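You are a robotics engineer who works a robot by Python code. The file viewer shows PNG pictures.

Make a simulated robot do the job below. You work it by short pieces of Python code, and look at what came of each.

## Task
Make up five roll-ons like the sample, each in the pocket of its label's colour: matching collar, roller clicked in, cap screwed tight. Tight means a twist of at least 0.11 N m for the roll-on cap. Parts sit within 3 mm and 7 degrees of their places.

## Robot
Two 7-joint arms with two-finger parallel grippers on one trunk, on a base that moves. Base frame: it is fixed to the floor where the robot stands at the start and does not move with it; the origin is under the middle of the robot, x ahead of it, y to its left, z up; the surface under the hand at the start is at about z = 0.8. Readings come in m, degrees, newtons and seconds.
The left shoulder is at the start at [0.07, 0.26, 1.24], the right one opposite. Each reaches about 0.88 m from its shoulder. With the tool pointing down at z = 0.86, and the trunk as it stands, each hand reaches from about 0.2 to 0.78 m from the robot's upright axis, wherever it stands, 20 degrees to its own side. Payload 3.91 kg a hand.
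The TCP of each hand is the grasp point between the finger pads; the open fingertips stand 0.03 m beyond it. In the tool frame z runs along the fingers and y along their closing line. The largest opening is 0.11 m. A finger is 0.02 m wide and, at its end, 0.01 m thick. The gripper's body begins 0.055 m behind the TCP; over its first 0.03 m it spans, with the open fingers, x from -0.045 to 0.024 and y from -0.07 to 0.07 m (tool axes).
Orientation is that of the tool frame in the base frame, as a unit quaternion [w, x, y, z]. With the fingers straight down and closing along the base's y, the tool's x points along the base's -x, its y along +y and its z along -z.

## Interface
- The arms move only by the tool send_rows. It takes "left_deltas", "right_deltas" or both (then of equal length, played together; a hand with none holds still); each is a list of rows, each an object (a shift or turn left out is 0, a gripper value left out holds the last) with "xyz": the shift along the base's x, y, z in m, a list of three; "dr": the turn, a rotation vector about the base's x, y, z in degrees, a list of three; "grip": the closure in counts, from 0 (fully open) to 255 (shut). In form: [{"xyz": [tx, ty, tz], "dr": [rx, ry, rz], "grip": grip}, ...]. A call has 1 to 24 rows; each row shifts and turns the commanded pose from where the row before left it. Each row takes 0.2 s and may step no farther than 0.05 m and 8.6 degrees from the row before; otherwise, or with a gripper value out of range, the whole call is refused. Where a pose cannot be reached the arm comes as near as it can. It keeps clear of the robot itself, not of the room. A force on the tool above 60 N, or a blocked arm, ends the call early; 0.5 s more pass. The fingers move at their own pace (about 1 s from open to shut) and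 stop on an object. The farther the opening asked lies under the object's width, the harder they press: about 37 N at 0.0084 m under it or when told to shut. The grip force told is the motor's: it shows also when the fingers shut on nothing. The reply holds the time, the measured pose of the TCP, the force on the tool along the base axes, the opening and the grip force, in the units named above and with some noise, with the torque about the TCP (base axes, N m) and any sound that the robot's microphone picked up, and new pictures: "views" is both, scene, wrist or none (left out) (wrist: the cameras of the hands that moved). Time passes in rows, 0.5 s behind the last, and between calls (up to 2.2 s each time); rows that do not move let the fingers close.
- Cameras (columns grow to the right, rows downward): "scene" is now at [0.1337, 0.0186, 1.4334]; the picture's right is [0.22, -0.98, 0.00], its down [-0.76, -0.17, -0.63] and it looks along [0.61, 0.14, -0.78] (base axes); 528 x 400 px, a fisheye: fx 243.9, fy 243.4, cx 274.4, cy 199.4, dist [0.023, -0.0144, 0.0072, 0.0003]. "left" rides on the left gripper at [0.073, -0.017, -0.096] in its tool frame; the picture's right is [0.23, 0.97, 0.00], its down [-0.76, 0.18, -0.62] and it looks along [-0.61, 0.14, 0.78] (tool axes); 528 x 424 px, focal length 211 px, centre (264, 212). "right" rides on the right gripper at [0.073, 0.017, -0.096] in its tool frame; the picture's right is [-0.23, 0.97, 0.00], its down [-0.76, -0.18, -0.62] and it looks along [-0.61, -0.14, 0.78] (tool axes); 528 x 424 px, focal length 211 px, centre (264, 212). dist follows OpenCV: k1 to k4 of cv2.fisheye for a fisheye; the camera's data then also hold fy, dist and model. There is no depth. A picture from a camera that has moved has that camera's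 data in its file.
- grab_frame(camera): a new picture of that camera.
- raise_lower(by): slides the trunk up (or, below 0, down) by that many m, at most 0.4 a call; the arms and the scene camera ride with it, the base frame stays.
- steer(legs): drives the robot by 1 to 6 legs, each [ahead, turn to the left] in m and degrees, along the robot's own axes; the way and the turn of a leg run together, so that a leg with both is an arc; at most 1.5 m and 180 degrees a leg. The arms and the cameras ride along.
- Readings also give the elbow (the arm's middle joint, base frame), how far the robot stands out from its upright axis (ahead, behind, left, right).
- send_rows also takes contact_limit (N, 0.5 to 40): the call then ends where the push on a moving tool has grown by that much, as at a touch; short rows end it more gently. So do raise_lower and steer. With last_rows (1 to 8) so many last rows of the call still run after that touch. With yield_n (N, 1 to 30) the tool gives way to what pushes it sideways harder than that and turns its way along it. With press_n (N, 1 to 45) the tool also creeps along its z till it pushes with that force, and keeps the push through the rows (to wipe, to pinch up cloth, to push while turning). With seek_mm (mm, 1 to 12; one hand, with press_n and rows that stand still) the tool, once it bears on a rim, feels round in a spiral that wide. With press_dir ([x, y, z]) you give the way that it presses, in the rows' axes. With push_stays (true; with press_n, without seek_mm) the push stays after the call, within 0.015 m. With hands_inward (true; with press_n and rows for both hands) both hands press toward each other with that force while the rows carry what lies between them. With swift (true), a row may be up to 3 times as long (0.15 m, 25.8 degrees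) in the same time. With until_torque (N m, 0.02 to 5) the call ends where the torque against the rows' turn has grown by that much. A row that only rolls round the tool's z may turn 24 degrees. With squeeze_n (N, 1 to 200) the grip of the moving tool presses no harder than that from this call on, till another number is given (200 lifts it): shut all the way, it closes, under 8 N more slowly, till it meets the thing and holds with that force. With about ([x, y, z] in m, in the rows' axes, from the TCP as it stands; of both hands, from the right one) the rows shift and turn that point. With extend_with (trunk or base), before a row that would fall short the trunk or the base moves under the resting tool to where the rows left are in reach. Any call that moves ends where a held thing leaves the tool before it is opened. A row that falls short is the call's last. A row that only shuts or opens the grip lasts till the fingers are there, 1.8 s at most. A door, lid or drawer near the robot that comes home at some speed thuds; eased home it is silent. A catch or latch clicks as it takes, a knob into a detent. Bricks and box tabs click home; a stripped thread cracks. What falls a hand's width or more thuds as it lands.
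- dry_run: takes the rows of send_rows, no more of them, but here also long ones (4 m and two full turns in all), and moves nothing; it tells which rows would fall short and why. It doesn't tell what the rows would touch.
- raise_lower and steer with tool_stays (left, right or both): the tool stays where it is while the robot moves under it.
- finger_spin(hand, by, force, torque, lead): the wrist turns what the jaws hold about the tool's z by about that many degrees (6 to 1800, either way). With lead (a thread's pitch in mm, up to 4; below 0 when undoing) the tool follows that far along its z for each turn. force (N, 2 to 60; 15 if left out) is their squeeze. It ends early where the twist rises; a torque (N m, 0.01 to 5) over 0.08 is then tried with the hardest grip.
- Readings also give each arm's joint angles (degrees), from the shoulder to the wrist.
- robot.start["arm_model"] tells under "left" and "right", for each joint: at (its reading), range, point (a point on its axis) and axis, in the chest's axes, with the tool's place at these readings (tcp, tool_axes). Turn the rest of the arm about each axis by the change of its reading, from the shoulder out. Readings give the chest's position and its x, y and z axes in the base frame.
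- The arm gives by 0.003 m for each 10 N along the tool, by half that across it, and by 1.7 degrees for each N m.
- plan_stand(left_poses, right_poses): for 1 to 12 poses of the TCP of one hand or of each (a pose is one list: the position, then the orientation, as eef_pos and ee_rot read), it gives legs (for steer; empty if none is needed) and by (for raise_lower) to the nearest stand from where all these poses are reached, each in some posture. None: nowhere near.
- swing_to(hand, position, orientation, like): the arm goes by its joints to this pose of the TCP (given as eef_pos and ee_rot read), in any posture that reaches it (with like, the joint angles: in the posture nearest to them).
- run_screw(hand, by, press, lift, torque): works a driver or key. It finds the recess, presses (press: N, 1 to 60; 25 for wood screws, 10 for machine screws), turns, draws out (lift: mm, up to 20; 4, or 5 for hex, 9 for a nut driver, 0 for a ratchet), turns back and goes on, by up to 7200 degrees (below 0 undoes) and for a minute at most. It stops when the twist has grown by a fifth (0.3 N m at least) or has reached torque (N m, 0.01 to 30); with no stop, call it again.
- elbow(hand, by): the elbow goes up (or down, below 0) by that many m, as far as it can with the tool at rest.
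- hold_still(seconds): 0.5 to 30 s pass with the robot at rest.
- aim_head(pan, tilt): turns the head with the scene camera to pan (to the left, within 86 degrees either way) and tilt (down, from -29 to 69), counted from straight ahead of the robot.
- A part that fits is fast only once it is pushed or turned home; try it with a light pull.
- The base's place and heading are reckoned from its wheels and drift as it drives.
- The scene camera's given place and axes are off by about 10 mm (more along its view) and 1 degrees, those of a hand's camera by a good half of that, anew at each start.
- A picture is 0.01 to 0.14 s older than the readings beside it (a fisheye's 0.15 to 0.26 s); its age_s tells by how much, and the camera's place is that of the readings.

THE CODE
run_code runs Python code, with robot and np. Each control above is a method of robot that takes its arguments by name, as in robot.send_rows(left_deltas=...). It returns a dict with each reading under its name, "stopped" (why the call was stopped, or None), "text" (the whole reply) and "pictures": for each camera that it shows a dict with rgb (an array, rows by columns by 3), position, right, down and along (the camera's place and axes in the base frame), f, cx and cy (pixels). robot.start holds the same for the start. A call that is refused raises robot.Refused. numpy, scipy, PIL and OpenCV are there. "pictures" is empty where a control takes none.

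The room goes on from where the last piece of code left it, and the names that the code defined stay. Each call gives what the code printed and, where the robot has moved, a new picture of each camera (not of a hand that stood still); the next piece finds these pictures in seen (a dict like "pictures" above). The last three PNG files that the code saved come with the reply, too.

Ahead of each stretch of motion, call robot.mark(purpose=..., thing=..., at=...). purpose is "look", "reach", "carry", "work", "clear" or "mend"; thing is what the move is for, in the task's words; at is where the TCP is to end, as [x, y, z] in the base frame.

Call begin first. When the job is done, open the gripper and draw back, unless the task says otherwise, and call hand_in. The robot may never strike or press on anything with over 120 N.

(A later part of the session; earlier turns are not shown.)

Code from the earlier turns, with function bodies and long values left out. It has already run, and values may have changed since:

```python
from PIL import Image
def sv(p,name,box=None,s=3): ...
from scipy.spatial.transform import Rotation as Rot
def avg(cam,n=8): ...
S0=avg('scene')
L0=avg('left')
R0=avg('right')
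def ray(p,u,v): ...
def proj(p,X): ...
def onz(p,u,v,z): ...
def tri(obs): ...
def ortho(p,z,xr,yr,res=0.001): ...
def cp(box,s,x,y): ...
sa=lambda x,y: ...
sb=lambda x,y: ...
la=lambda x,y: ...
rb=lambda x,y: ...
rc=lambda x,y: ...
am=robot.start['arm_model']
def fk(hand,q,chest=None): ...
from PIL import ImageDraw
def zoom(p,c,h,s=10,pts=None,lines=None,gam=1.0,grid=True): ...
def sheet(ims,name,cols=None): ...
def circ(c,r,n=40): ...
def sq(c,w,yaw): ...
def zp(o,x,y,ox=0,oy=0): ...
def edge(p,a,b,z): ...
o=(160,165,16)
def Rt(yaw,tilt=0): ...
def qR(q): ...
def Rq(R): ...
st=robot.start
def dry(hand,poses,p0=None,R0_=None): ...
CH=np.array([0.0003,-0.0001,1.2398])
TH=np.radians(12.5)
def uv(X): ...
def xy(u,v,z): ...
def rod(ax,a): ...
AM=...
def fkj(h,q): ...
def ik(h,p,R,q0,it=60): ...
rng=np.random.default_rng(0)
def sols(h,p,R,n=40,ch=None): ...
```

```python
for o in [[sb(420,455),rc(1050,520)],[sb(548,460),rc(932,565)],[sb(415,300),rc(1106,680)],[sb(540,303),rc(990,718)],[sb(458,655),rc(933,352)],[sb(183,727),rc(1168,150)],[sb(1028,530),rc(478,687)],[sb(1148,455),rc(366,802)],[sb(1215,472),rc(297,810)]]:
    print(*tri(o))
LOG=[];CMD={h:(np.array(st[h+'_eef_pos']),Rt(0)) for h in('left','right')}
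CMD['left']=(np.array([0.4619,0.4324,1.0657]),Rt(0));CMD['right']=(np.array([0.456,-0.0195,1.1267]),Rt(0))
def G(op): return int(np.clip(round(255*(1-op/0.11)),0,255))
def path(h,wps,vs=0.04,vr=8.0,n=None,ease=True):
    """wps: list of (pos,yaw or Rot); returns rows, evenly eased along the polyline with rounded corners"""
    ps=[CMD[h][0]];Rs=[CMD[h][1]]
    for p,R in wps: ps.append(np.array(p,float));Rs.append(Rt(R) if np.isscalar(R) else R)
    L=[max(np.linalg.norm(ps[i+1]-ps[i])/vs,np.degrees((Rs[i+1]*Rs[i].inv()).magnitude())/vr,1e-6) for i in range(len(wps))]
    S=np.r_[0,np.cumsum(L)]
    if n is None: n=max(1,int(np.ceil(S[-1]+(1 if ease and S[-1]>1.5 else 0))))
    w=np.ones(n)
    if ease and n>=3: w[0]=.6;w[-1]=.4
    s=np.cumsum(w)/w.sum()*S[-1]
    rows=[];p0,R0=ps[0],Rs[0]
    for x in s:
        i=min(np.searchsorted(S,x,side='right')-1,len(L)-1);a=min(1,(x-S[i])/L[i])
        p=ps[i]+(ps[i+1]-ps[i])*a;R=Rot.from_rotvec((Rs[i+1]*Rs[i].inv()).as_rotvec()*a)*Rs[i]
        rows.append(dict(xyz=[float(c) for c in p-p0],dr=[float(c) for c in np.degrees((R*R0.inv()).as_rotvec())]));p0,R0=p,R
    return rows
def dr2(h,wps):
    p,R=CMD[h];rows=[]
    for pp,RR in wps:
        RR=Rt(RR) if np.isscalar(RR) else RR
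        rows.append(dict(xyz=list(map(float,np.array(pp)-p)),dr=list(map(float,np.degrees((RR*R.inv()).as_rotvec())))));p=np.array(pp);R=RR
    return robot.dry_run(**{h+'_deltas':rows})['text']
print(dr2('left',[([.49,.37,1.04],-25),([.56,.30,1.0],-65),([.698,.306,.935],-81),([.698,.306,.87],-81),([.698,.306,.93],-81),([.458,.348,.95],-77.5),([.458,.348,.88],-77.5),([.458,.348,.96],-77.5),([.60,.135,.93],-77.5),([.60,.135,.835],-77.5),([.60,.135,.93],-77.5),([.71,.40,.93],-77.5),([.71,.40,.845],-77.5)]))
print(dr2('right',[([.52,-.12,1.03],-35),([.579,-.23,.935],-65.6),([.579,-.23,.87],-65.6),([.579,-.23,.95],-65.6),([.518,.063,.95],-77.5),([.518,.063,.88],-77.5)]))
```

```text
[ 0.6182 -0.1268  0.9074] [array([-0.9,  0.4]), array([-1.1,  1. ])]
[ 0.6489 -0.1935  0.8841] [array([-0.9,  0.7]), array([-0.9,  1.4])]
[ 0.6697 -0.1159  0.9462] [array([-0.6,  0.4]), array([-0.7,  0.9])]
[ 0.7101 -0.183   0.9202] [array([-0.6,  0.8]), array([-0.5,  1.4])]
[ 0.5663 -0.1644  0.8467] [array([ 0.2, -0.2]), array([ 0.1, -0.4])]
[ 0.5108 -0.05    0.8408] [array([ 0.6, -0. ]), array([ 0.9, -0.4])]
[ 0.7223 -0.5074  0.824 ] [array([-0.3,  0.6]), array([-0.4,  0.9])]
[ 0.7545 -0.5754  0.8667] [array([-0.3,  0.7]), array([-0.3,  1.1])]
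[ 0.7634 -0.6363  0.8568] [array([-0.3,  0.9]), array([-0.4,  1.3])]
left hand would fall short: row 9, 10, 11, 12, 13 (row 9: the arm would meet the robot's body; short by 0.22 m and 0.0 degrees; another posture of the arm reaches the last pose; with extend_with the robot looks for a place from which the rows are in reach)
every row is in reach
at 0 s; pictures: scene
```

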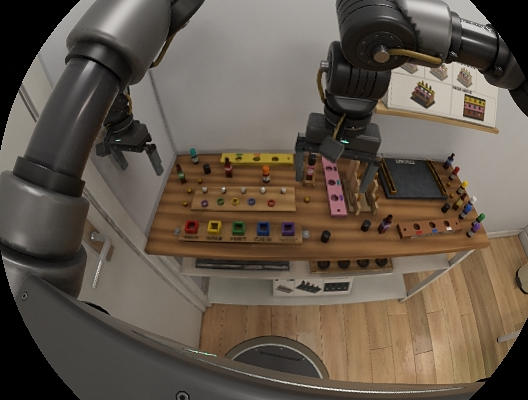

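```python
def brief(r,hs=('left','right')):
    s=f"t={r['t']} stopped={r['stopped']}"
    for h in hs: s+=f"\n {h}: p={r[h+'_eef_pos']} yaw={yawof(qR(r[h+'_ee_rot'])):.1f} F={r[h+'_ft_force']} T={r[h+'_torque']} op={r[h+'_opening']} gf={r[h+'_grip_force']} q={r[h+'_joint angles']}"
    known=set(st.keys())|{'arm_model'}
    for k,v in r.items():
        if k not in known: s+=f"\n {k}: {v}"
    print(s)
def yawof(R): x=-R.as_matrix()[:,0]; return np.degrees(np.arctan2(x[1],x[0]))
def send(left=None,right=None,quiet=False,**kw):
    global st
    a={}
    if left and right:
        n=max(len(left),len(right)); left=left+[{}]*(n-len(left)); right=right+[{}]*(n-len(right))
    if left:a['left_deltas']=left
    if right:a['right_deltas']=right
    r=robot.send_rows(**a,**kw); LOG.append(r)
    for h,rows in(('left',left),('right',right)):
        if rows:
            p,R=CMD[h]
            for w in rows: p=p+np.array(w.get('xyz',[0,0,0]));R=Rot.from_rotvec(np.radians(w.get('dr',[0,0,0])))*R
            CMD[h]=(p,R)
            if r['stopped'] or 'press_n' in kw or 'yield_n' in kw: CMD[h]=(np.array(r[h+'_eef_pos']),qR(r[h+'_ee_rot']))
    if not quiet: brief(r,[h for h,x in(('left',left),('right',right)) if x])
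    global last; last=r
    return r
def wg(rows,op,i=0): rows[i]['grip']=G(op); return rows
V={'left':[L0],'right':[R0],'scene':[S0]}
def look(h,n=4):
    p=avg(h,n); p['st']={k:v for k,v in last.items() if k.startswith(h)}; V[h].append(p); print(h,'view',len(V[h])-1); return p
robot.mark(purpose='reach',thing='red bottle (left hand) and purple bottle (right hand)',at=[.698,.306,.935])
l=wg(path('left',[([.49,.37,1.04],-25),([.56,.30,1.0],-65)]),.045)
r=wg(path('right',[([.52,-.12,1.03],-35)],n=len(l)),.045)
r=send(l,r);print(r['text'])
L1=look('left');R1=look('right');S1=look('scene')
sv(L1,'a.png',None,2.5);sv(R1,'b.png',None,2.5);sv(S1,'c.png',(200,120,500,270),5)
```

```text
t=2.5 stopped=None
 left: p=[0.5601, 0.2998, 1.0] yaw=-65.1 F=[-1.0, 0.5, 0.2] T=[0.0, 0.0, 0.01] op=0.0449 gf=0.1 q=[110.8, -23.8, 122.7, 94.9, 64.3, 16.8, 135.6]
 right: p=[0.5216, -0.1199, 1.0315] yaw=-34.9 F=[-0.4, -0.2, 0.0] T=[0.03, -0.01, 0.01] op=0.0453 gf=0.2 q=[112.3, 14.2, -115.0, 99.9, -67.4, 18.2, -150.5]
 left joints allow a turn about the tool's z of: [300.0, -40.0]
 right joints allow a turn about the tool's z of: [320.0, -20.0]
t: 2.5
left_eef_pos: [0.5601, 0.2998, 1.0]
left_ee_rot: [0.001, 0.538, 0.843, 0.003]
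left_ft_force: [-1.0, 0.5, 0.2]
left_torque: [0.0, 0.0, 0.01]
left_opening: 0.0449
left_grip_force: 0.1
left_joint angles: [110.8, -23.8, 122.7, 94.9, 64.3, 16.8, 135.6]
left_elbow: [0.4077, 0.1297, 1.3503]
right_eef_pos: [0.5216, -0.1199, 1.0315]
right_ee_rot: [-0.002, 0.3, 0.954, 0.001]
right_ft_force: [-0.4, -0.2, 0.0]
right_torque: [0.03, -0.01, 0.01]
right_opening: 0.0453
right_grip_force: 0.2
right_joint angles: [112.3, 14.2, -115.0, 99.9, -67.4, 18.2, -150.5]
right_elbow: [0.4229, -0.3259, 1.3709]
left joints allow a turn about the tool's z of: [300.0, -40.0]
right joints allow a turn about the tool's z of: [320.0, -20.0]
trunk travel left (down, up): [-0.75, 0.19]
robot x, y, heading: [0.0006, 0.0032, 0.4]
stands out: [0.621, 0.284, 0.385, 0.394]
chest position: [0.0002, -0.0001, 1.2398]
chest axes: [[1.0, 0.0, -0.0001], [0.0, 1.0, -0.0001], [0.0001, 0.0001, 1.0]]
head pan, tilt: [12.5, 51.1]
left view 1
right view 1
scene view 1
at 3 s; pictures: scene, right, left, a.png, b.png, c.png
```

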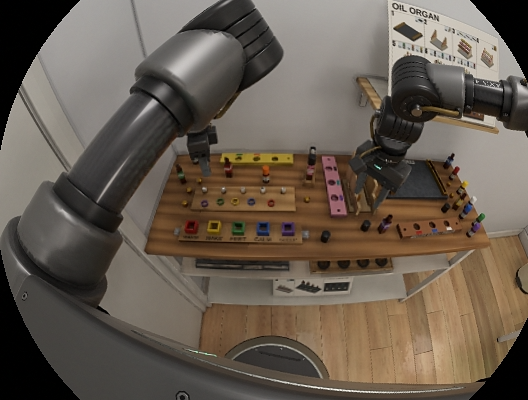

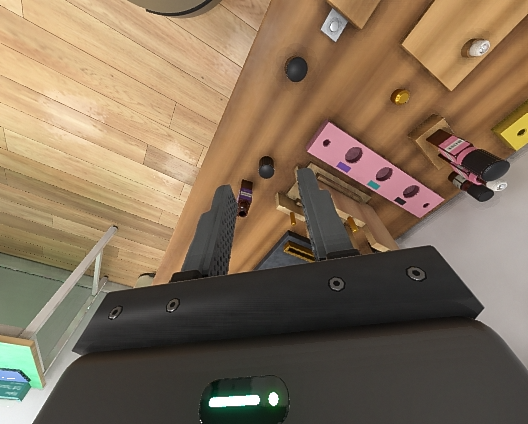

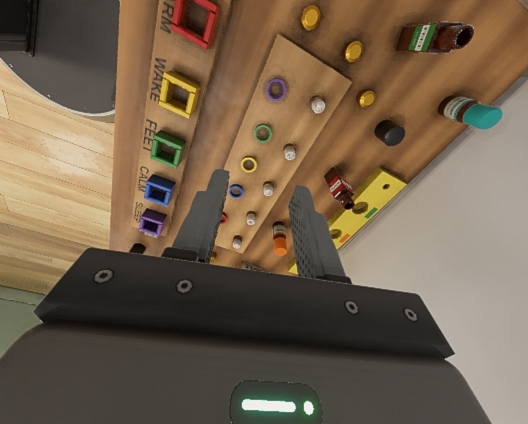

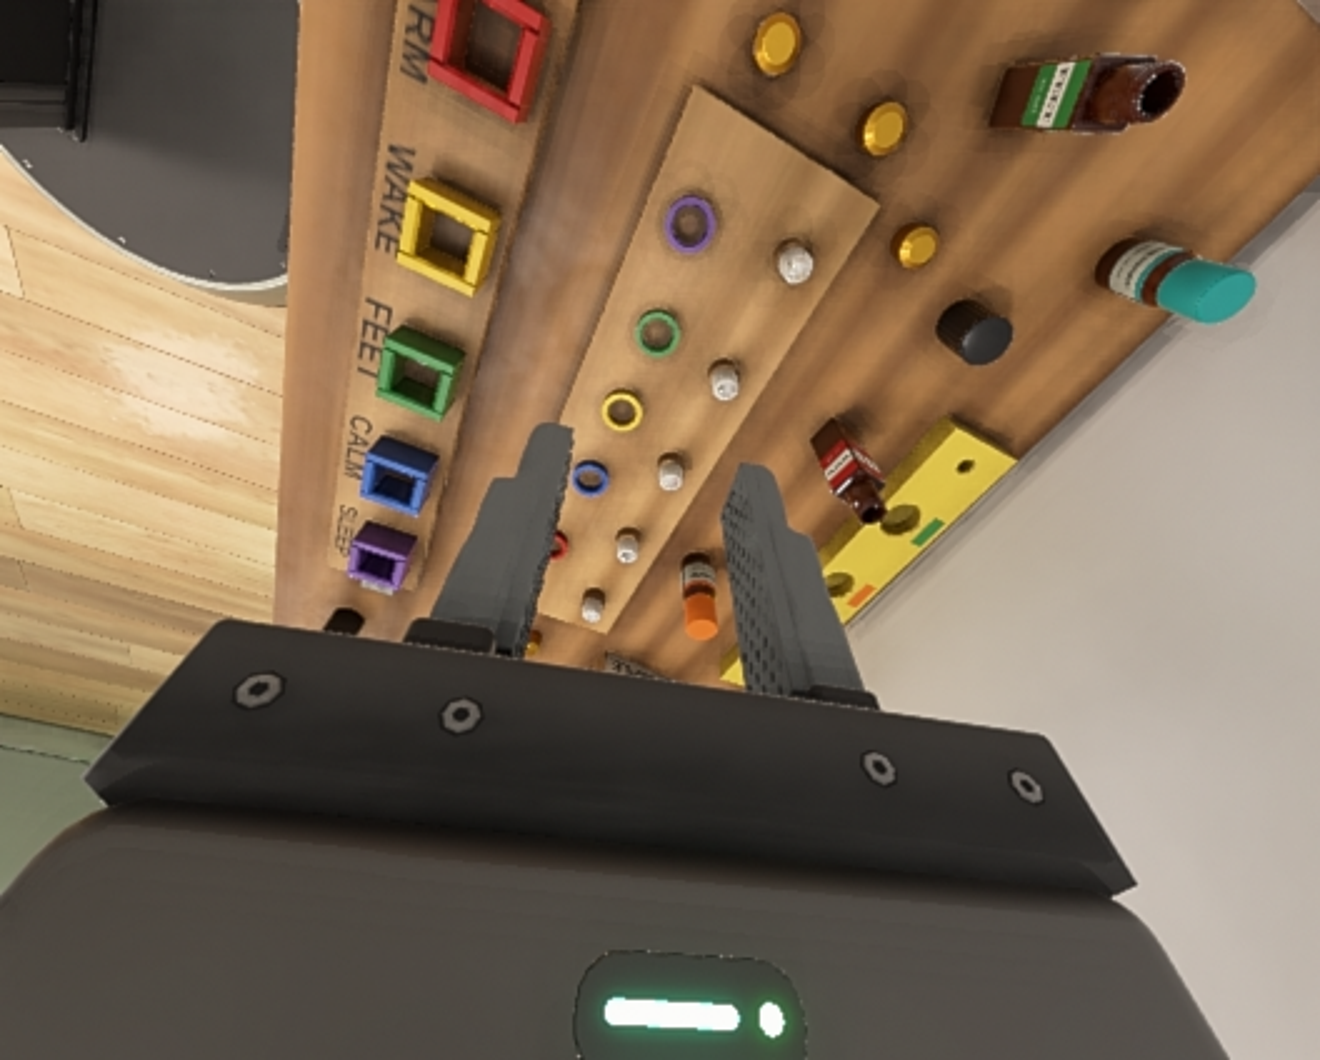

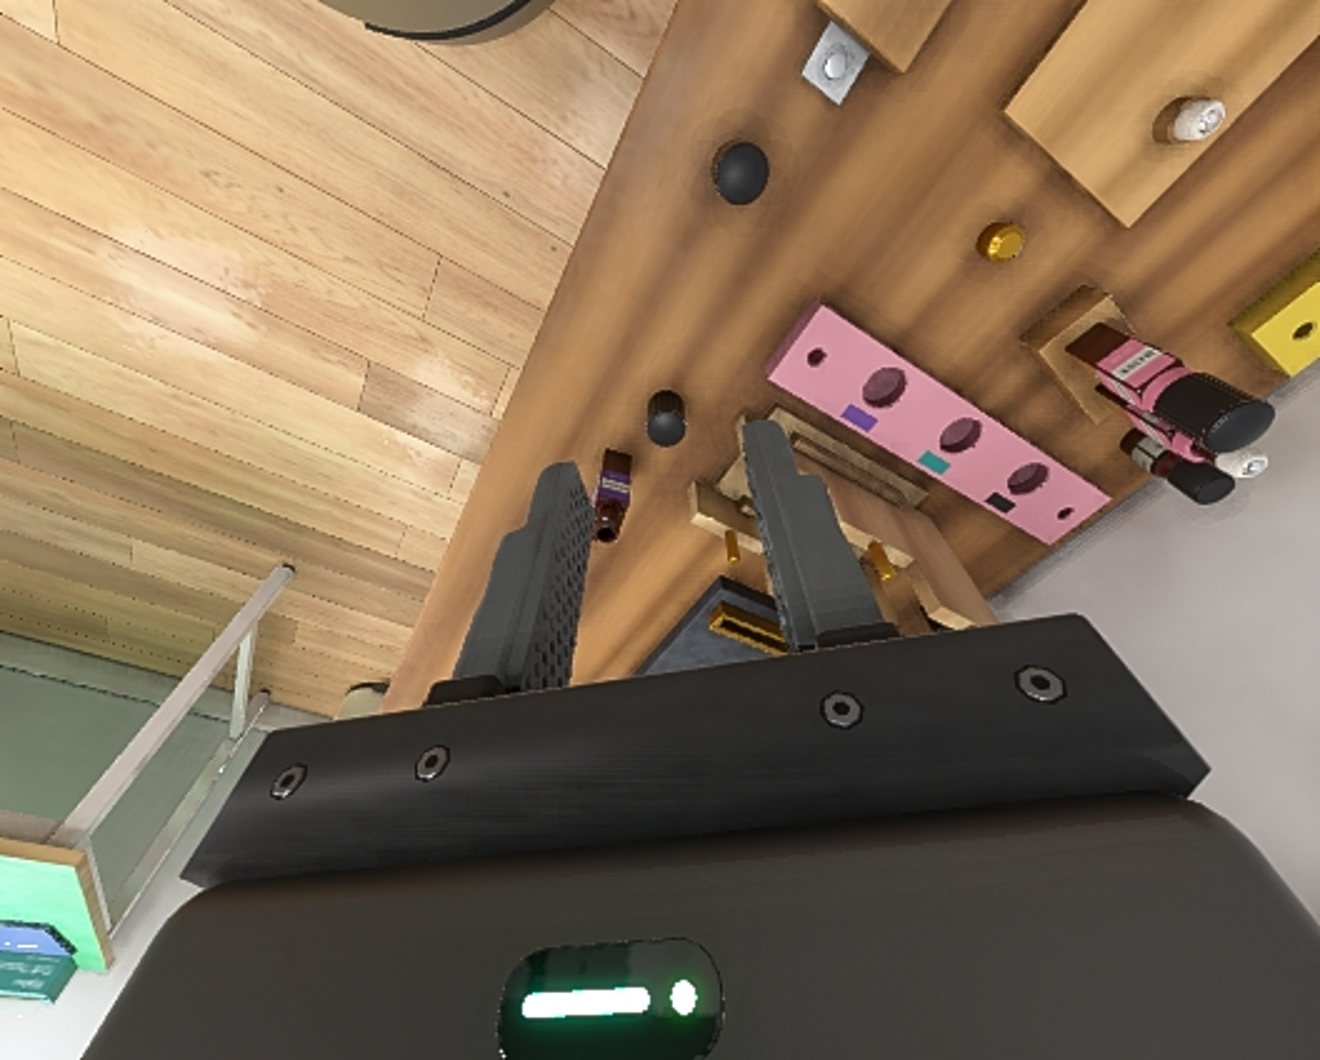

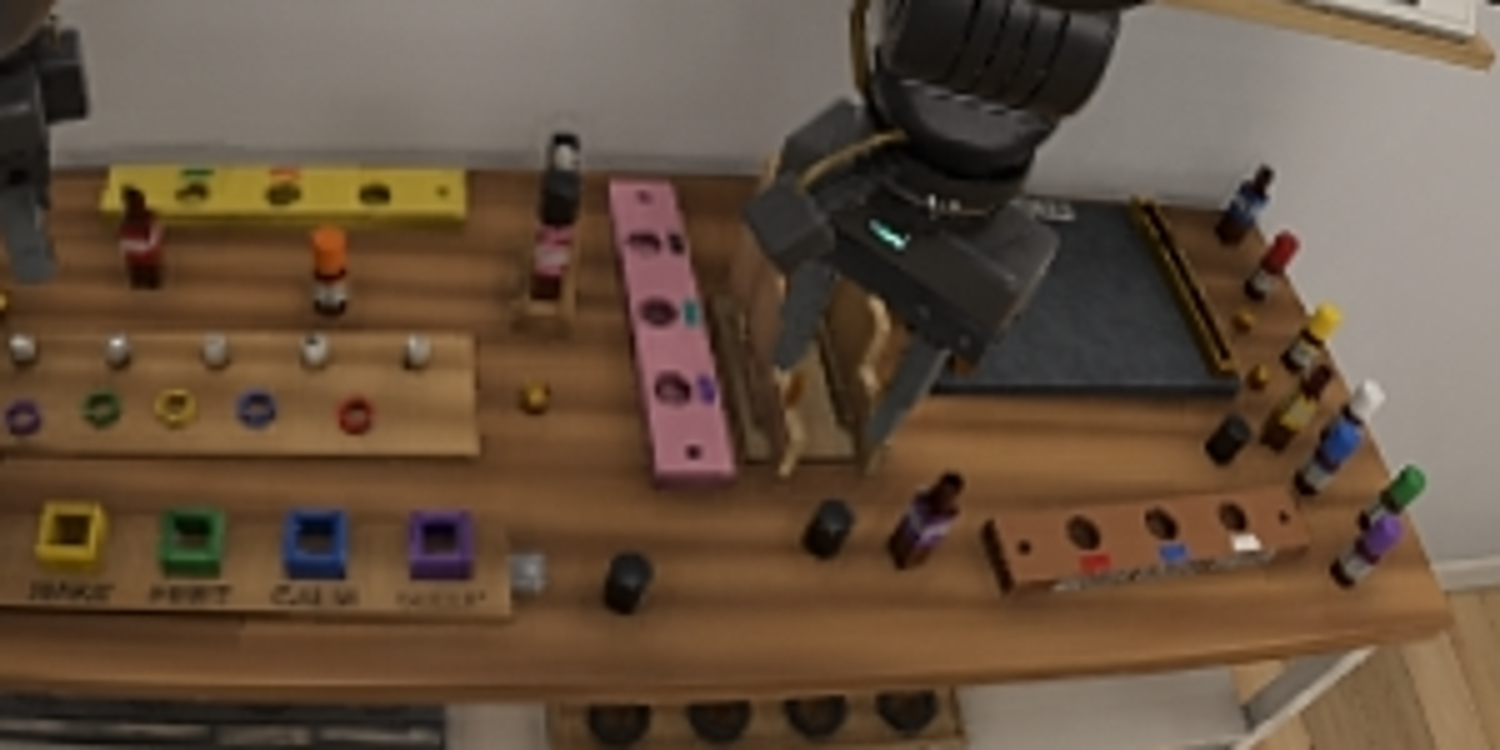

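```python
def tips(p,cs): return [zoom(p,c,22,16,gam=.65) for c in cs]
sheet(tips(L0,[(172,175),(342,210)])+tips(L1,[(222,184),(298,200)]),'a.png',2)
sheet(tips(R0,[(186,208),(355,172)])+tips(R1,[(228,198),(304,183)]),'b.png',2)
```

```text
a.png 704 704 [(150, 153, 16), (320, 188, 16), (200, 162, 16), (276, 178, 16)]
b.png 704 704 [(164, 186, 16), (333, 150, 16), (206, 176, 16), (282, 161, 16)]
at 3 s; pictures: a.png, b.png
```

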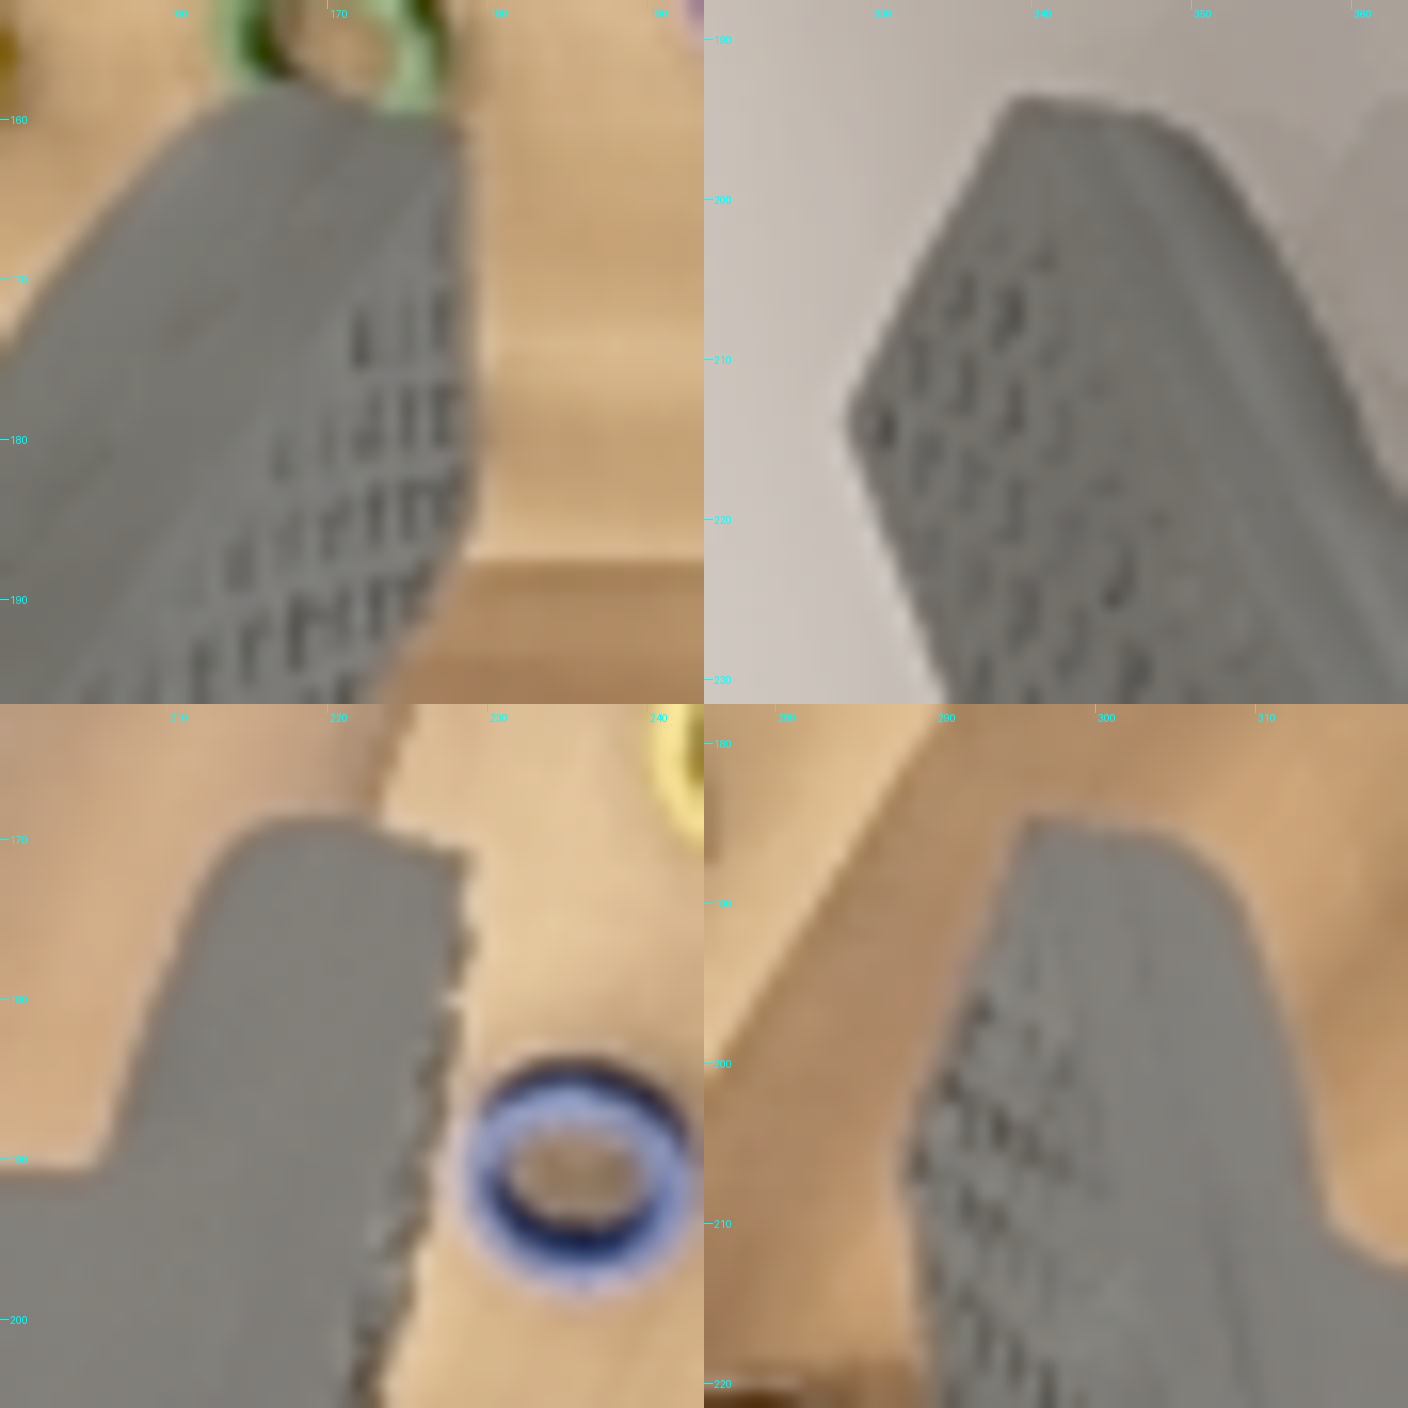

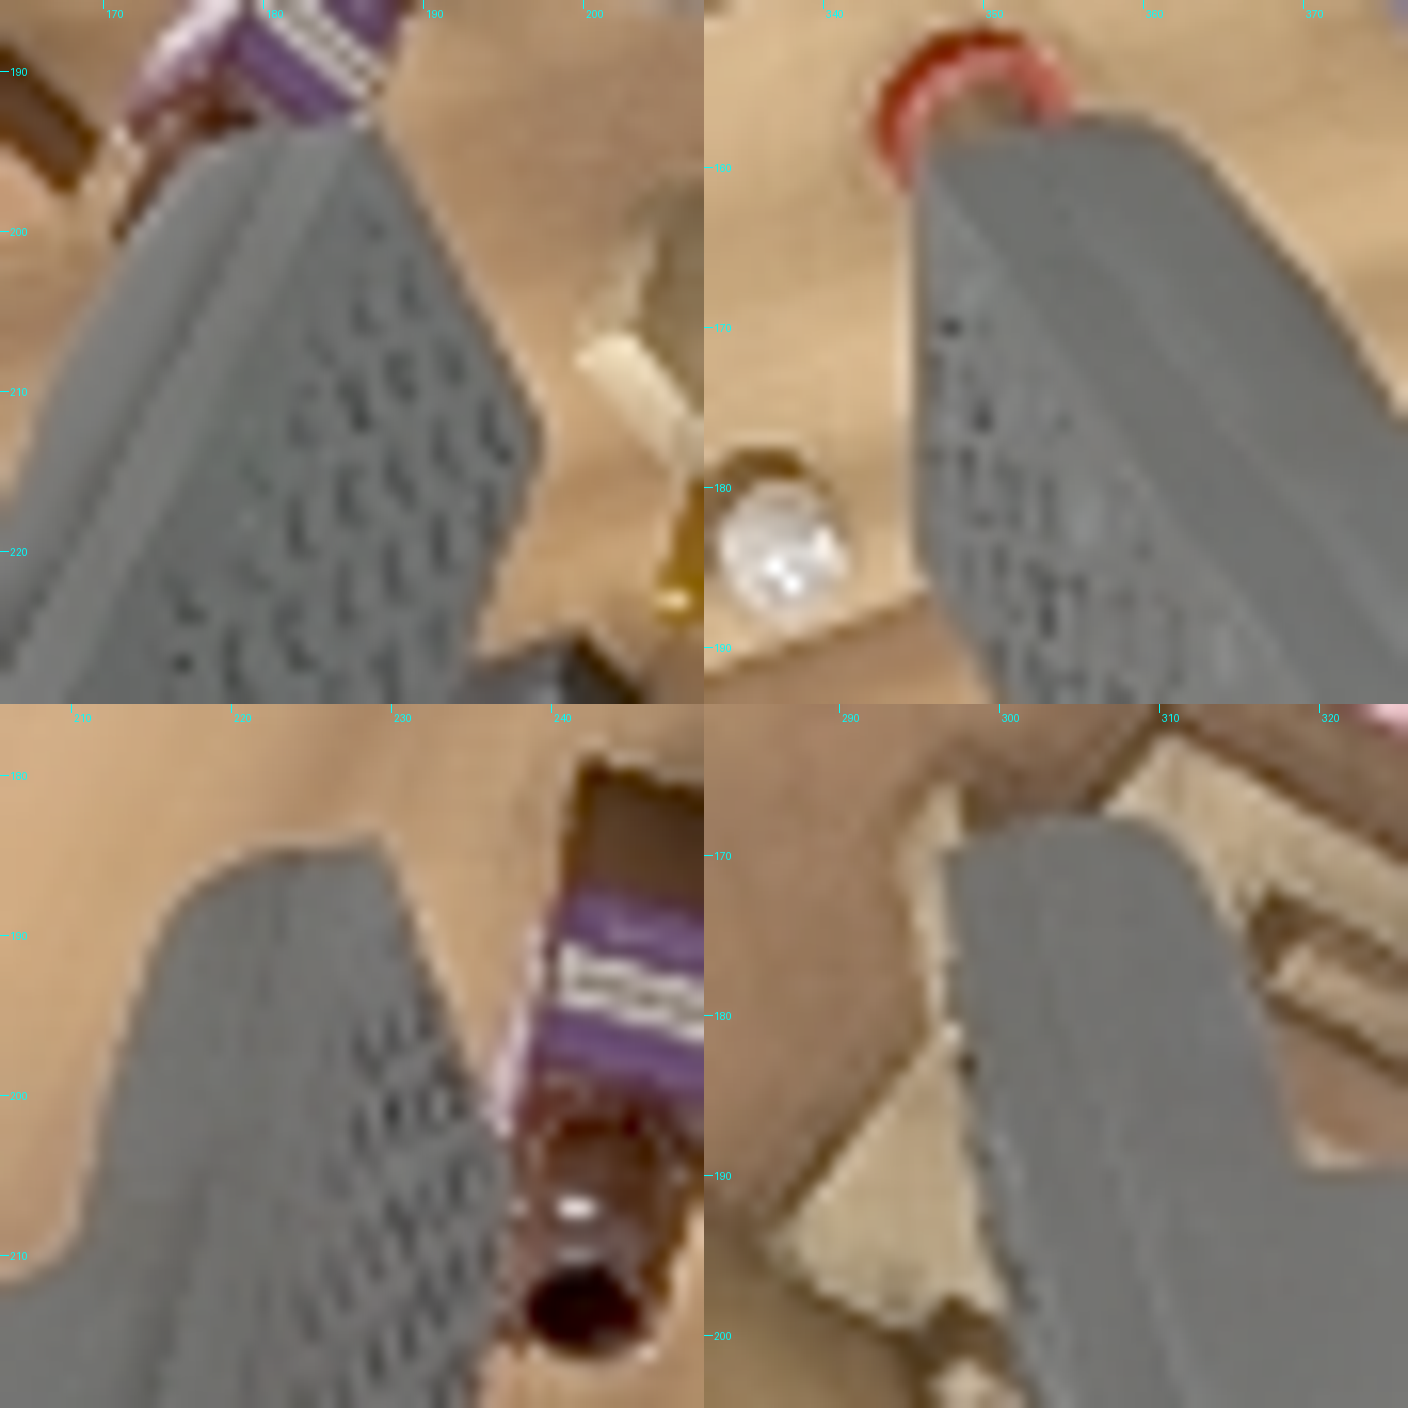

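```python
sheet([zoom(L1,(200,50),(50,50),7),zoom(L1,(175,145),(50,50),7),zoom(L1,(310,70),(50,50),7),zoom(L1,(370,195),(50,50),7)],'a.png',2)
sheet([zoom(L0,(175,85),(60,35),7),zoom(L0,(75,85),(60,35),7),zoom(L0,(205,160),(60,35),7),zoom(L0,(185,225),(60,35),7),zoom(L0,(65,160),(60,35),7)],'b.png',2)
```

```text
a.png 700 700 [(150, 0, 7), (125, 95, 7), (260, 20, 7), (320, 145, 7)]
b.png 840 490 [(115, 50, 7), (15, 50, 7), (145, 125, 7), (125, 190, 7), (5, 125, 7)]
at 3 s; pictures: a.png, b.png
```

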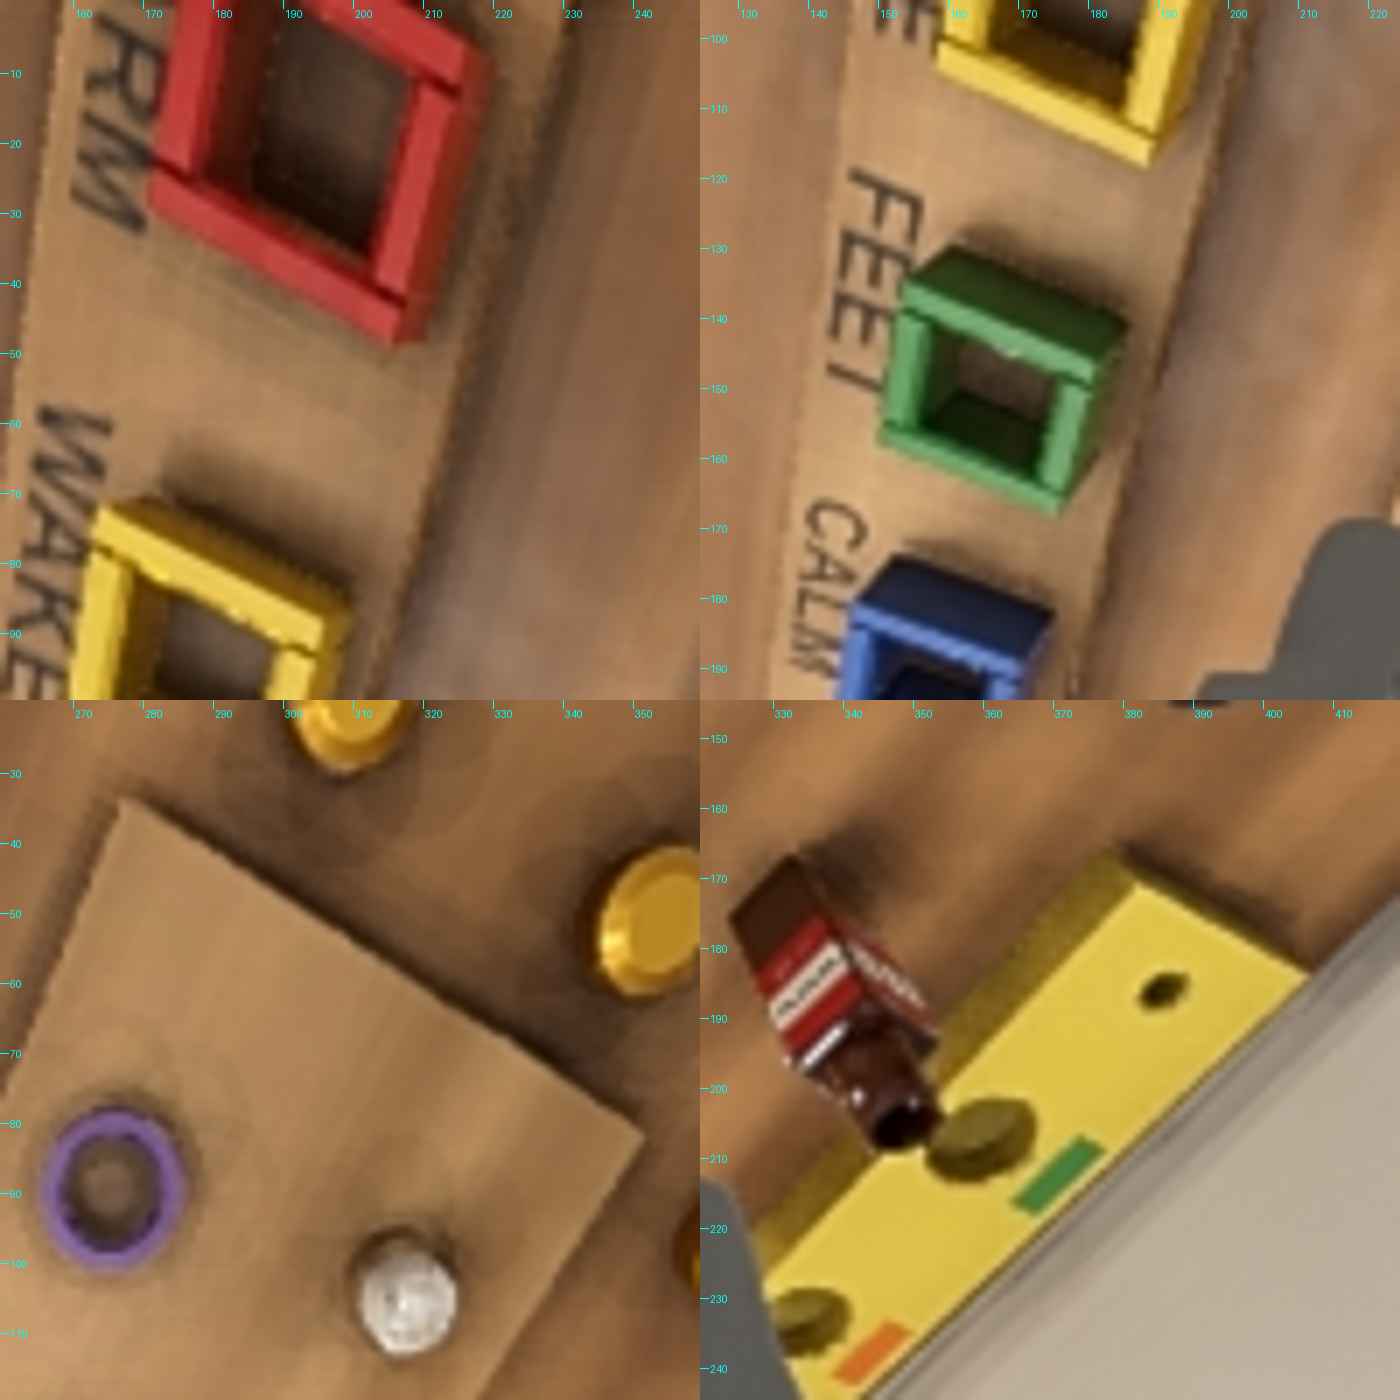

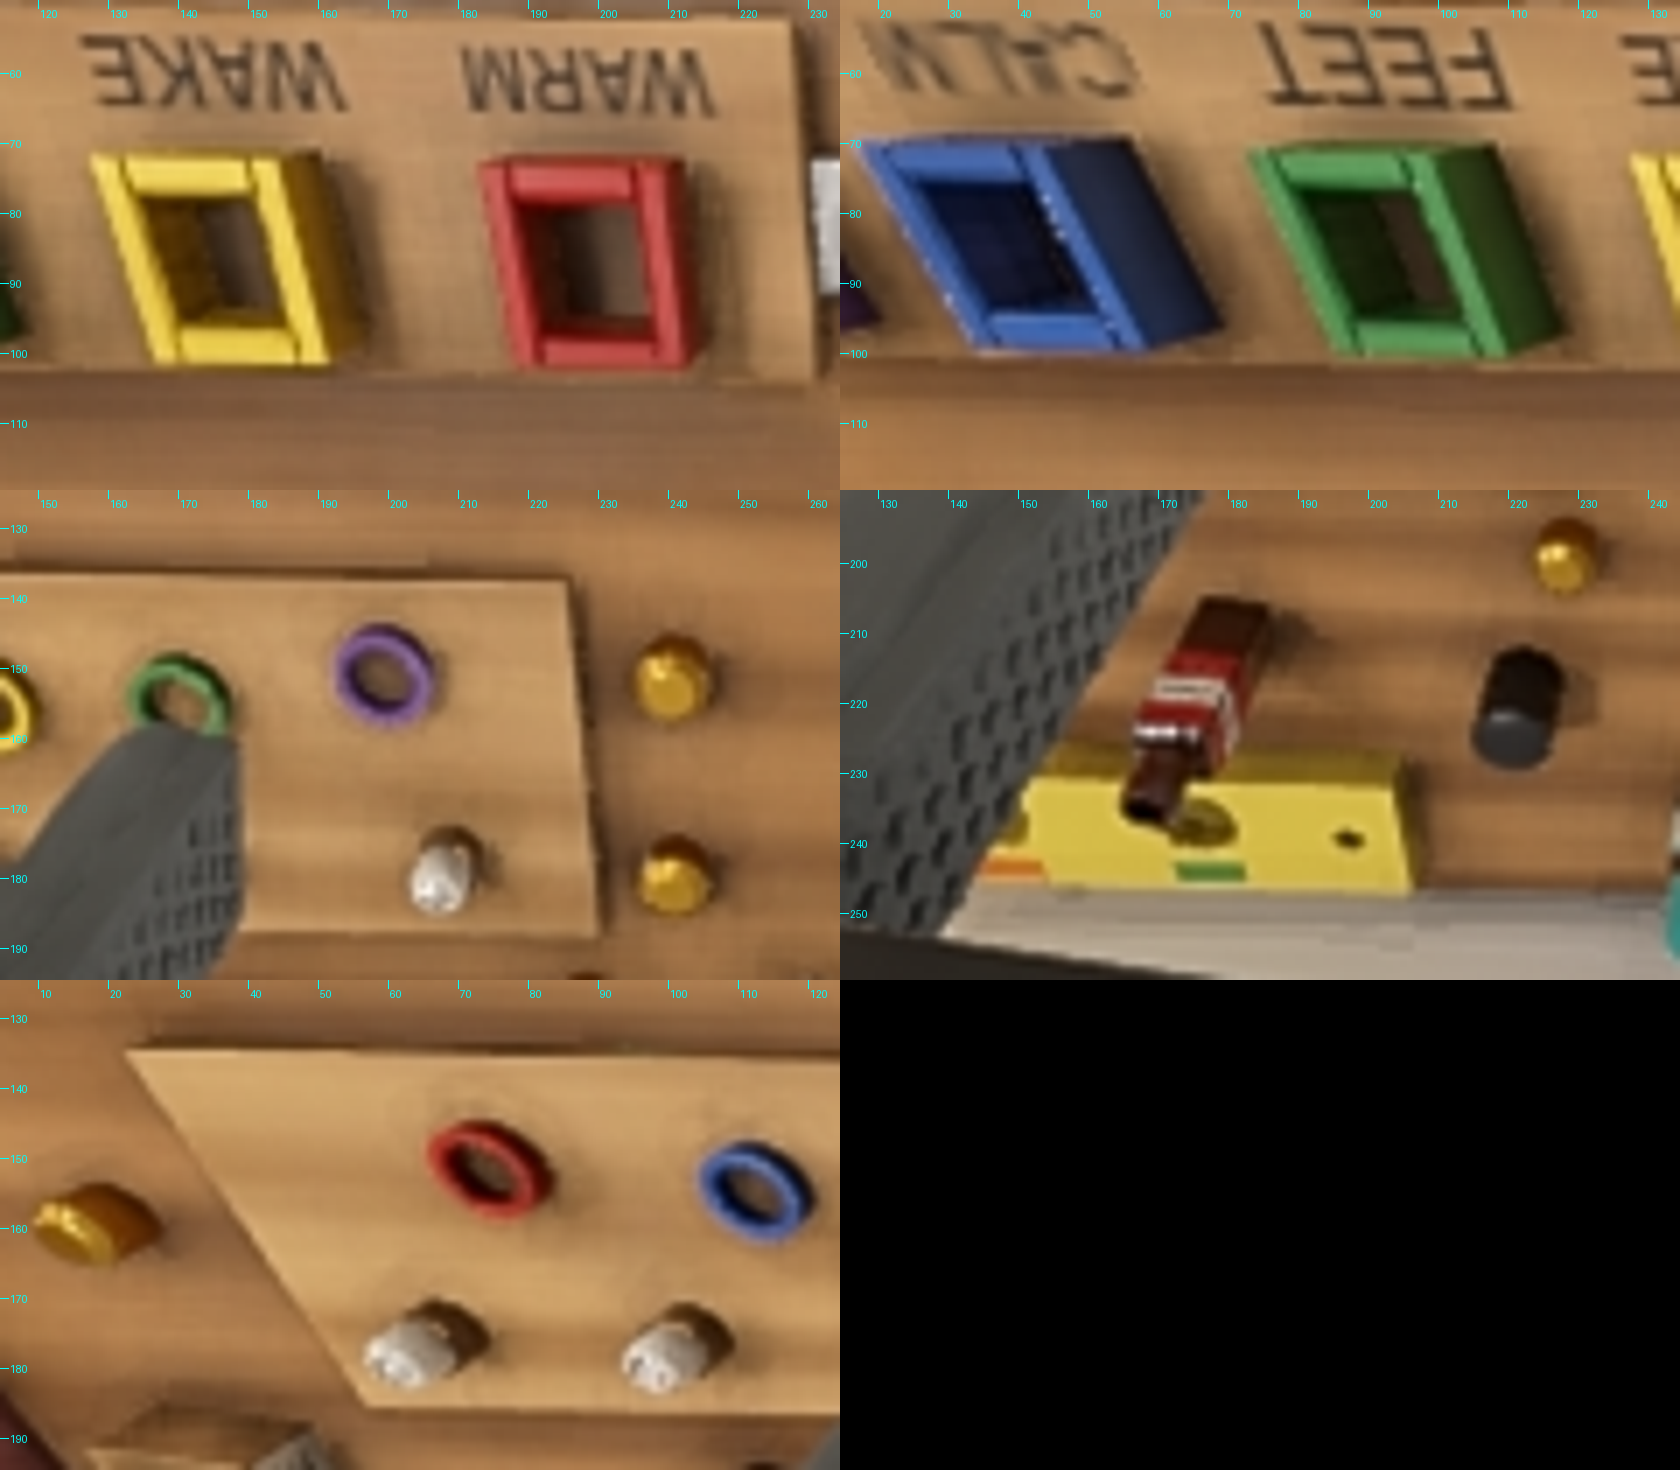

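```python
sheet([zoom(R1,(365,178),(70,50),6),zoom(R1,(410,60),(90,55),5),zoom(R0,(275,210),(45,50),7),zoom(R0,(320,160),(60,50),7)],'a.png',2)
sheet([zoom(L1,(255,165),(35,45),8),zoom(L1,(165,205),(35,45),8),zoom(R0,(465,110),(60,45),7),zoom(R0,(385,135),(50,45),8)],'b.png',2)
```

```text
a.png 900 700 [(295, 128, 6), (320, 5, 5), (230, 160, 7), (260, 110, 7)]
b.png 840 720 [(220, 120, 8), (130, 160, 8), (405, 65, 7), (335, 90, 8)]
at 3 s; pictures: a.png, b.png
```

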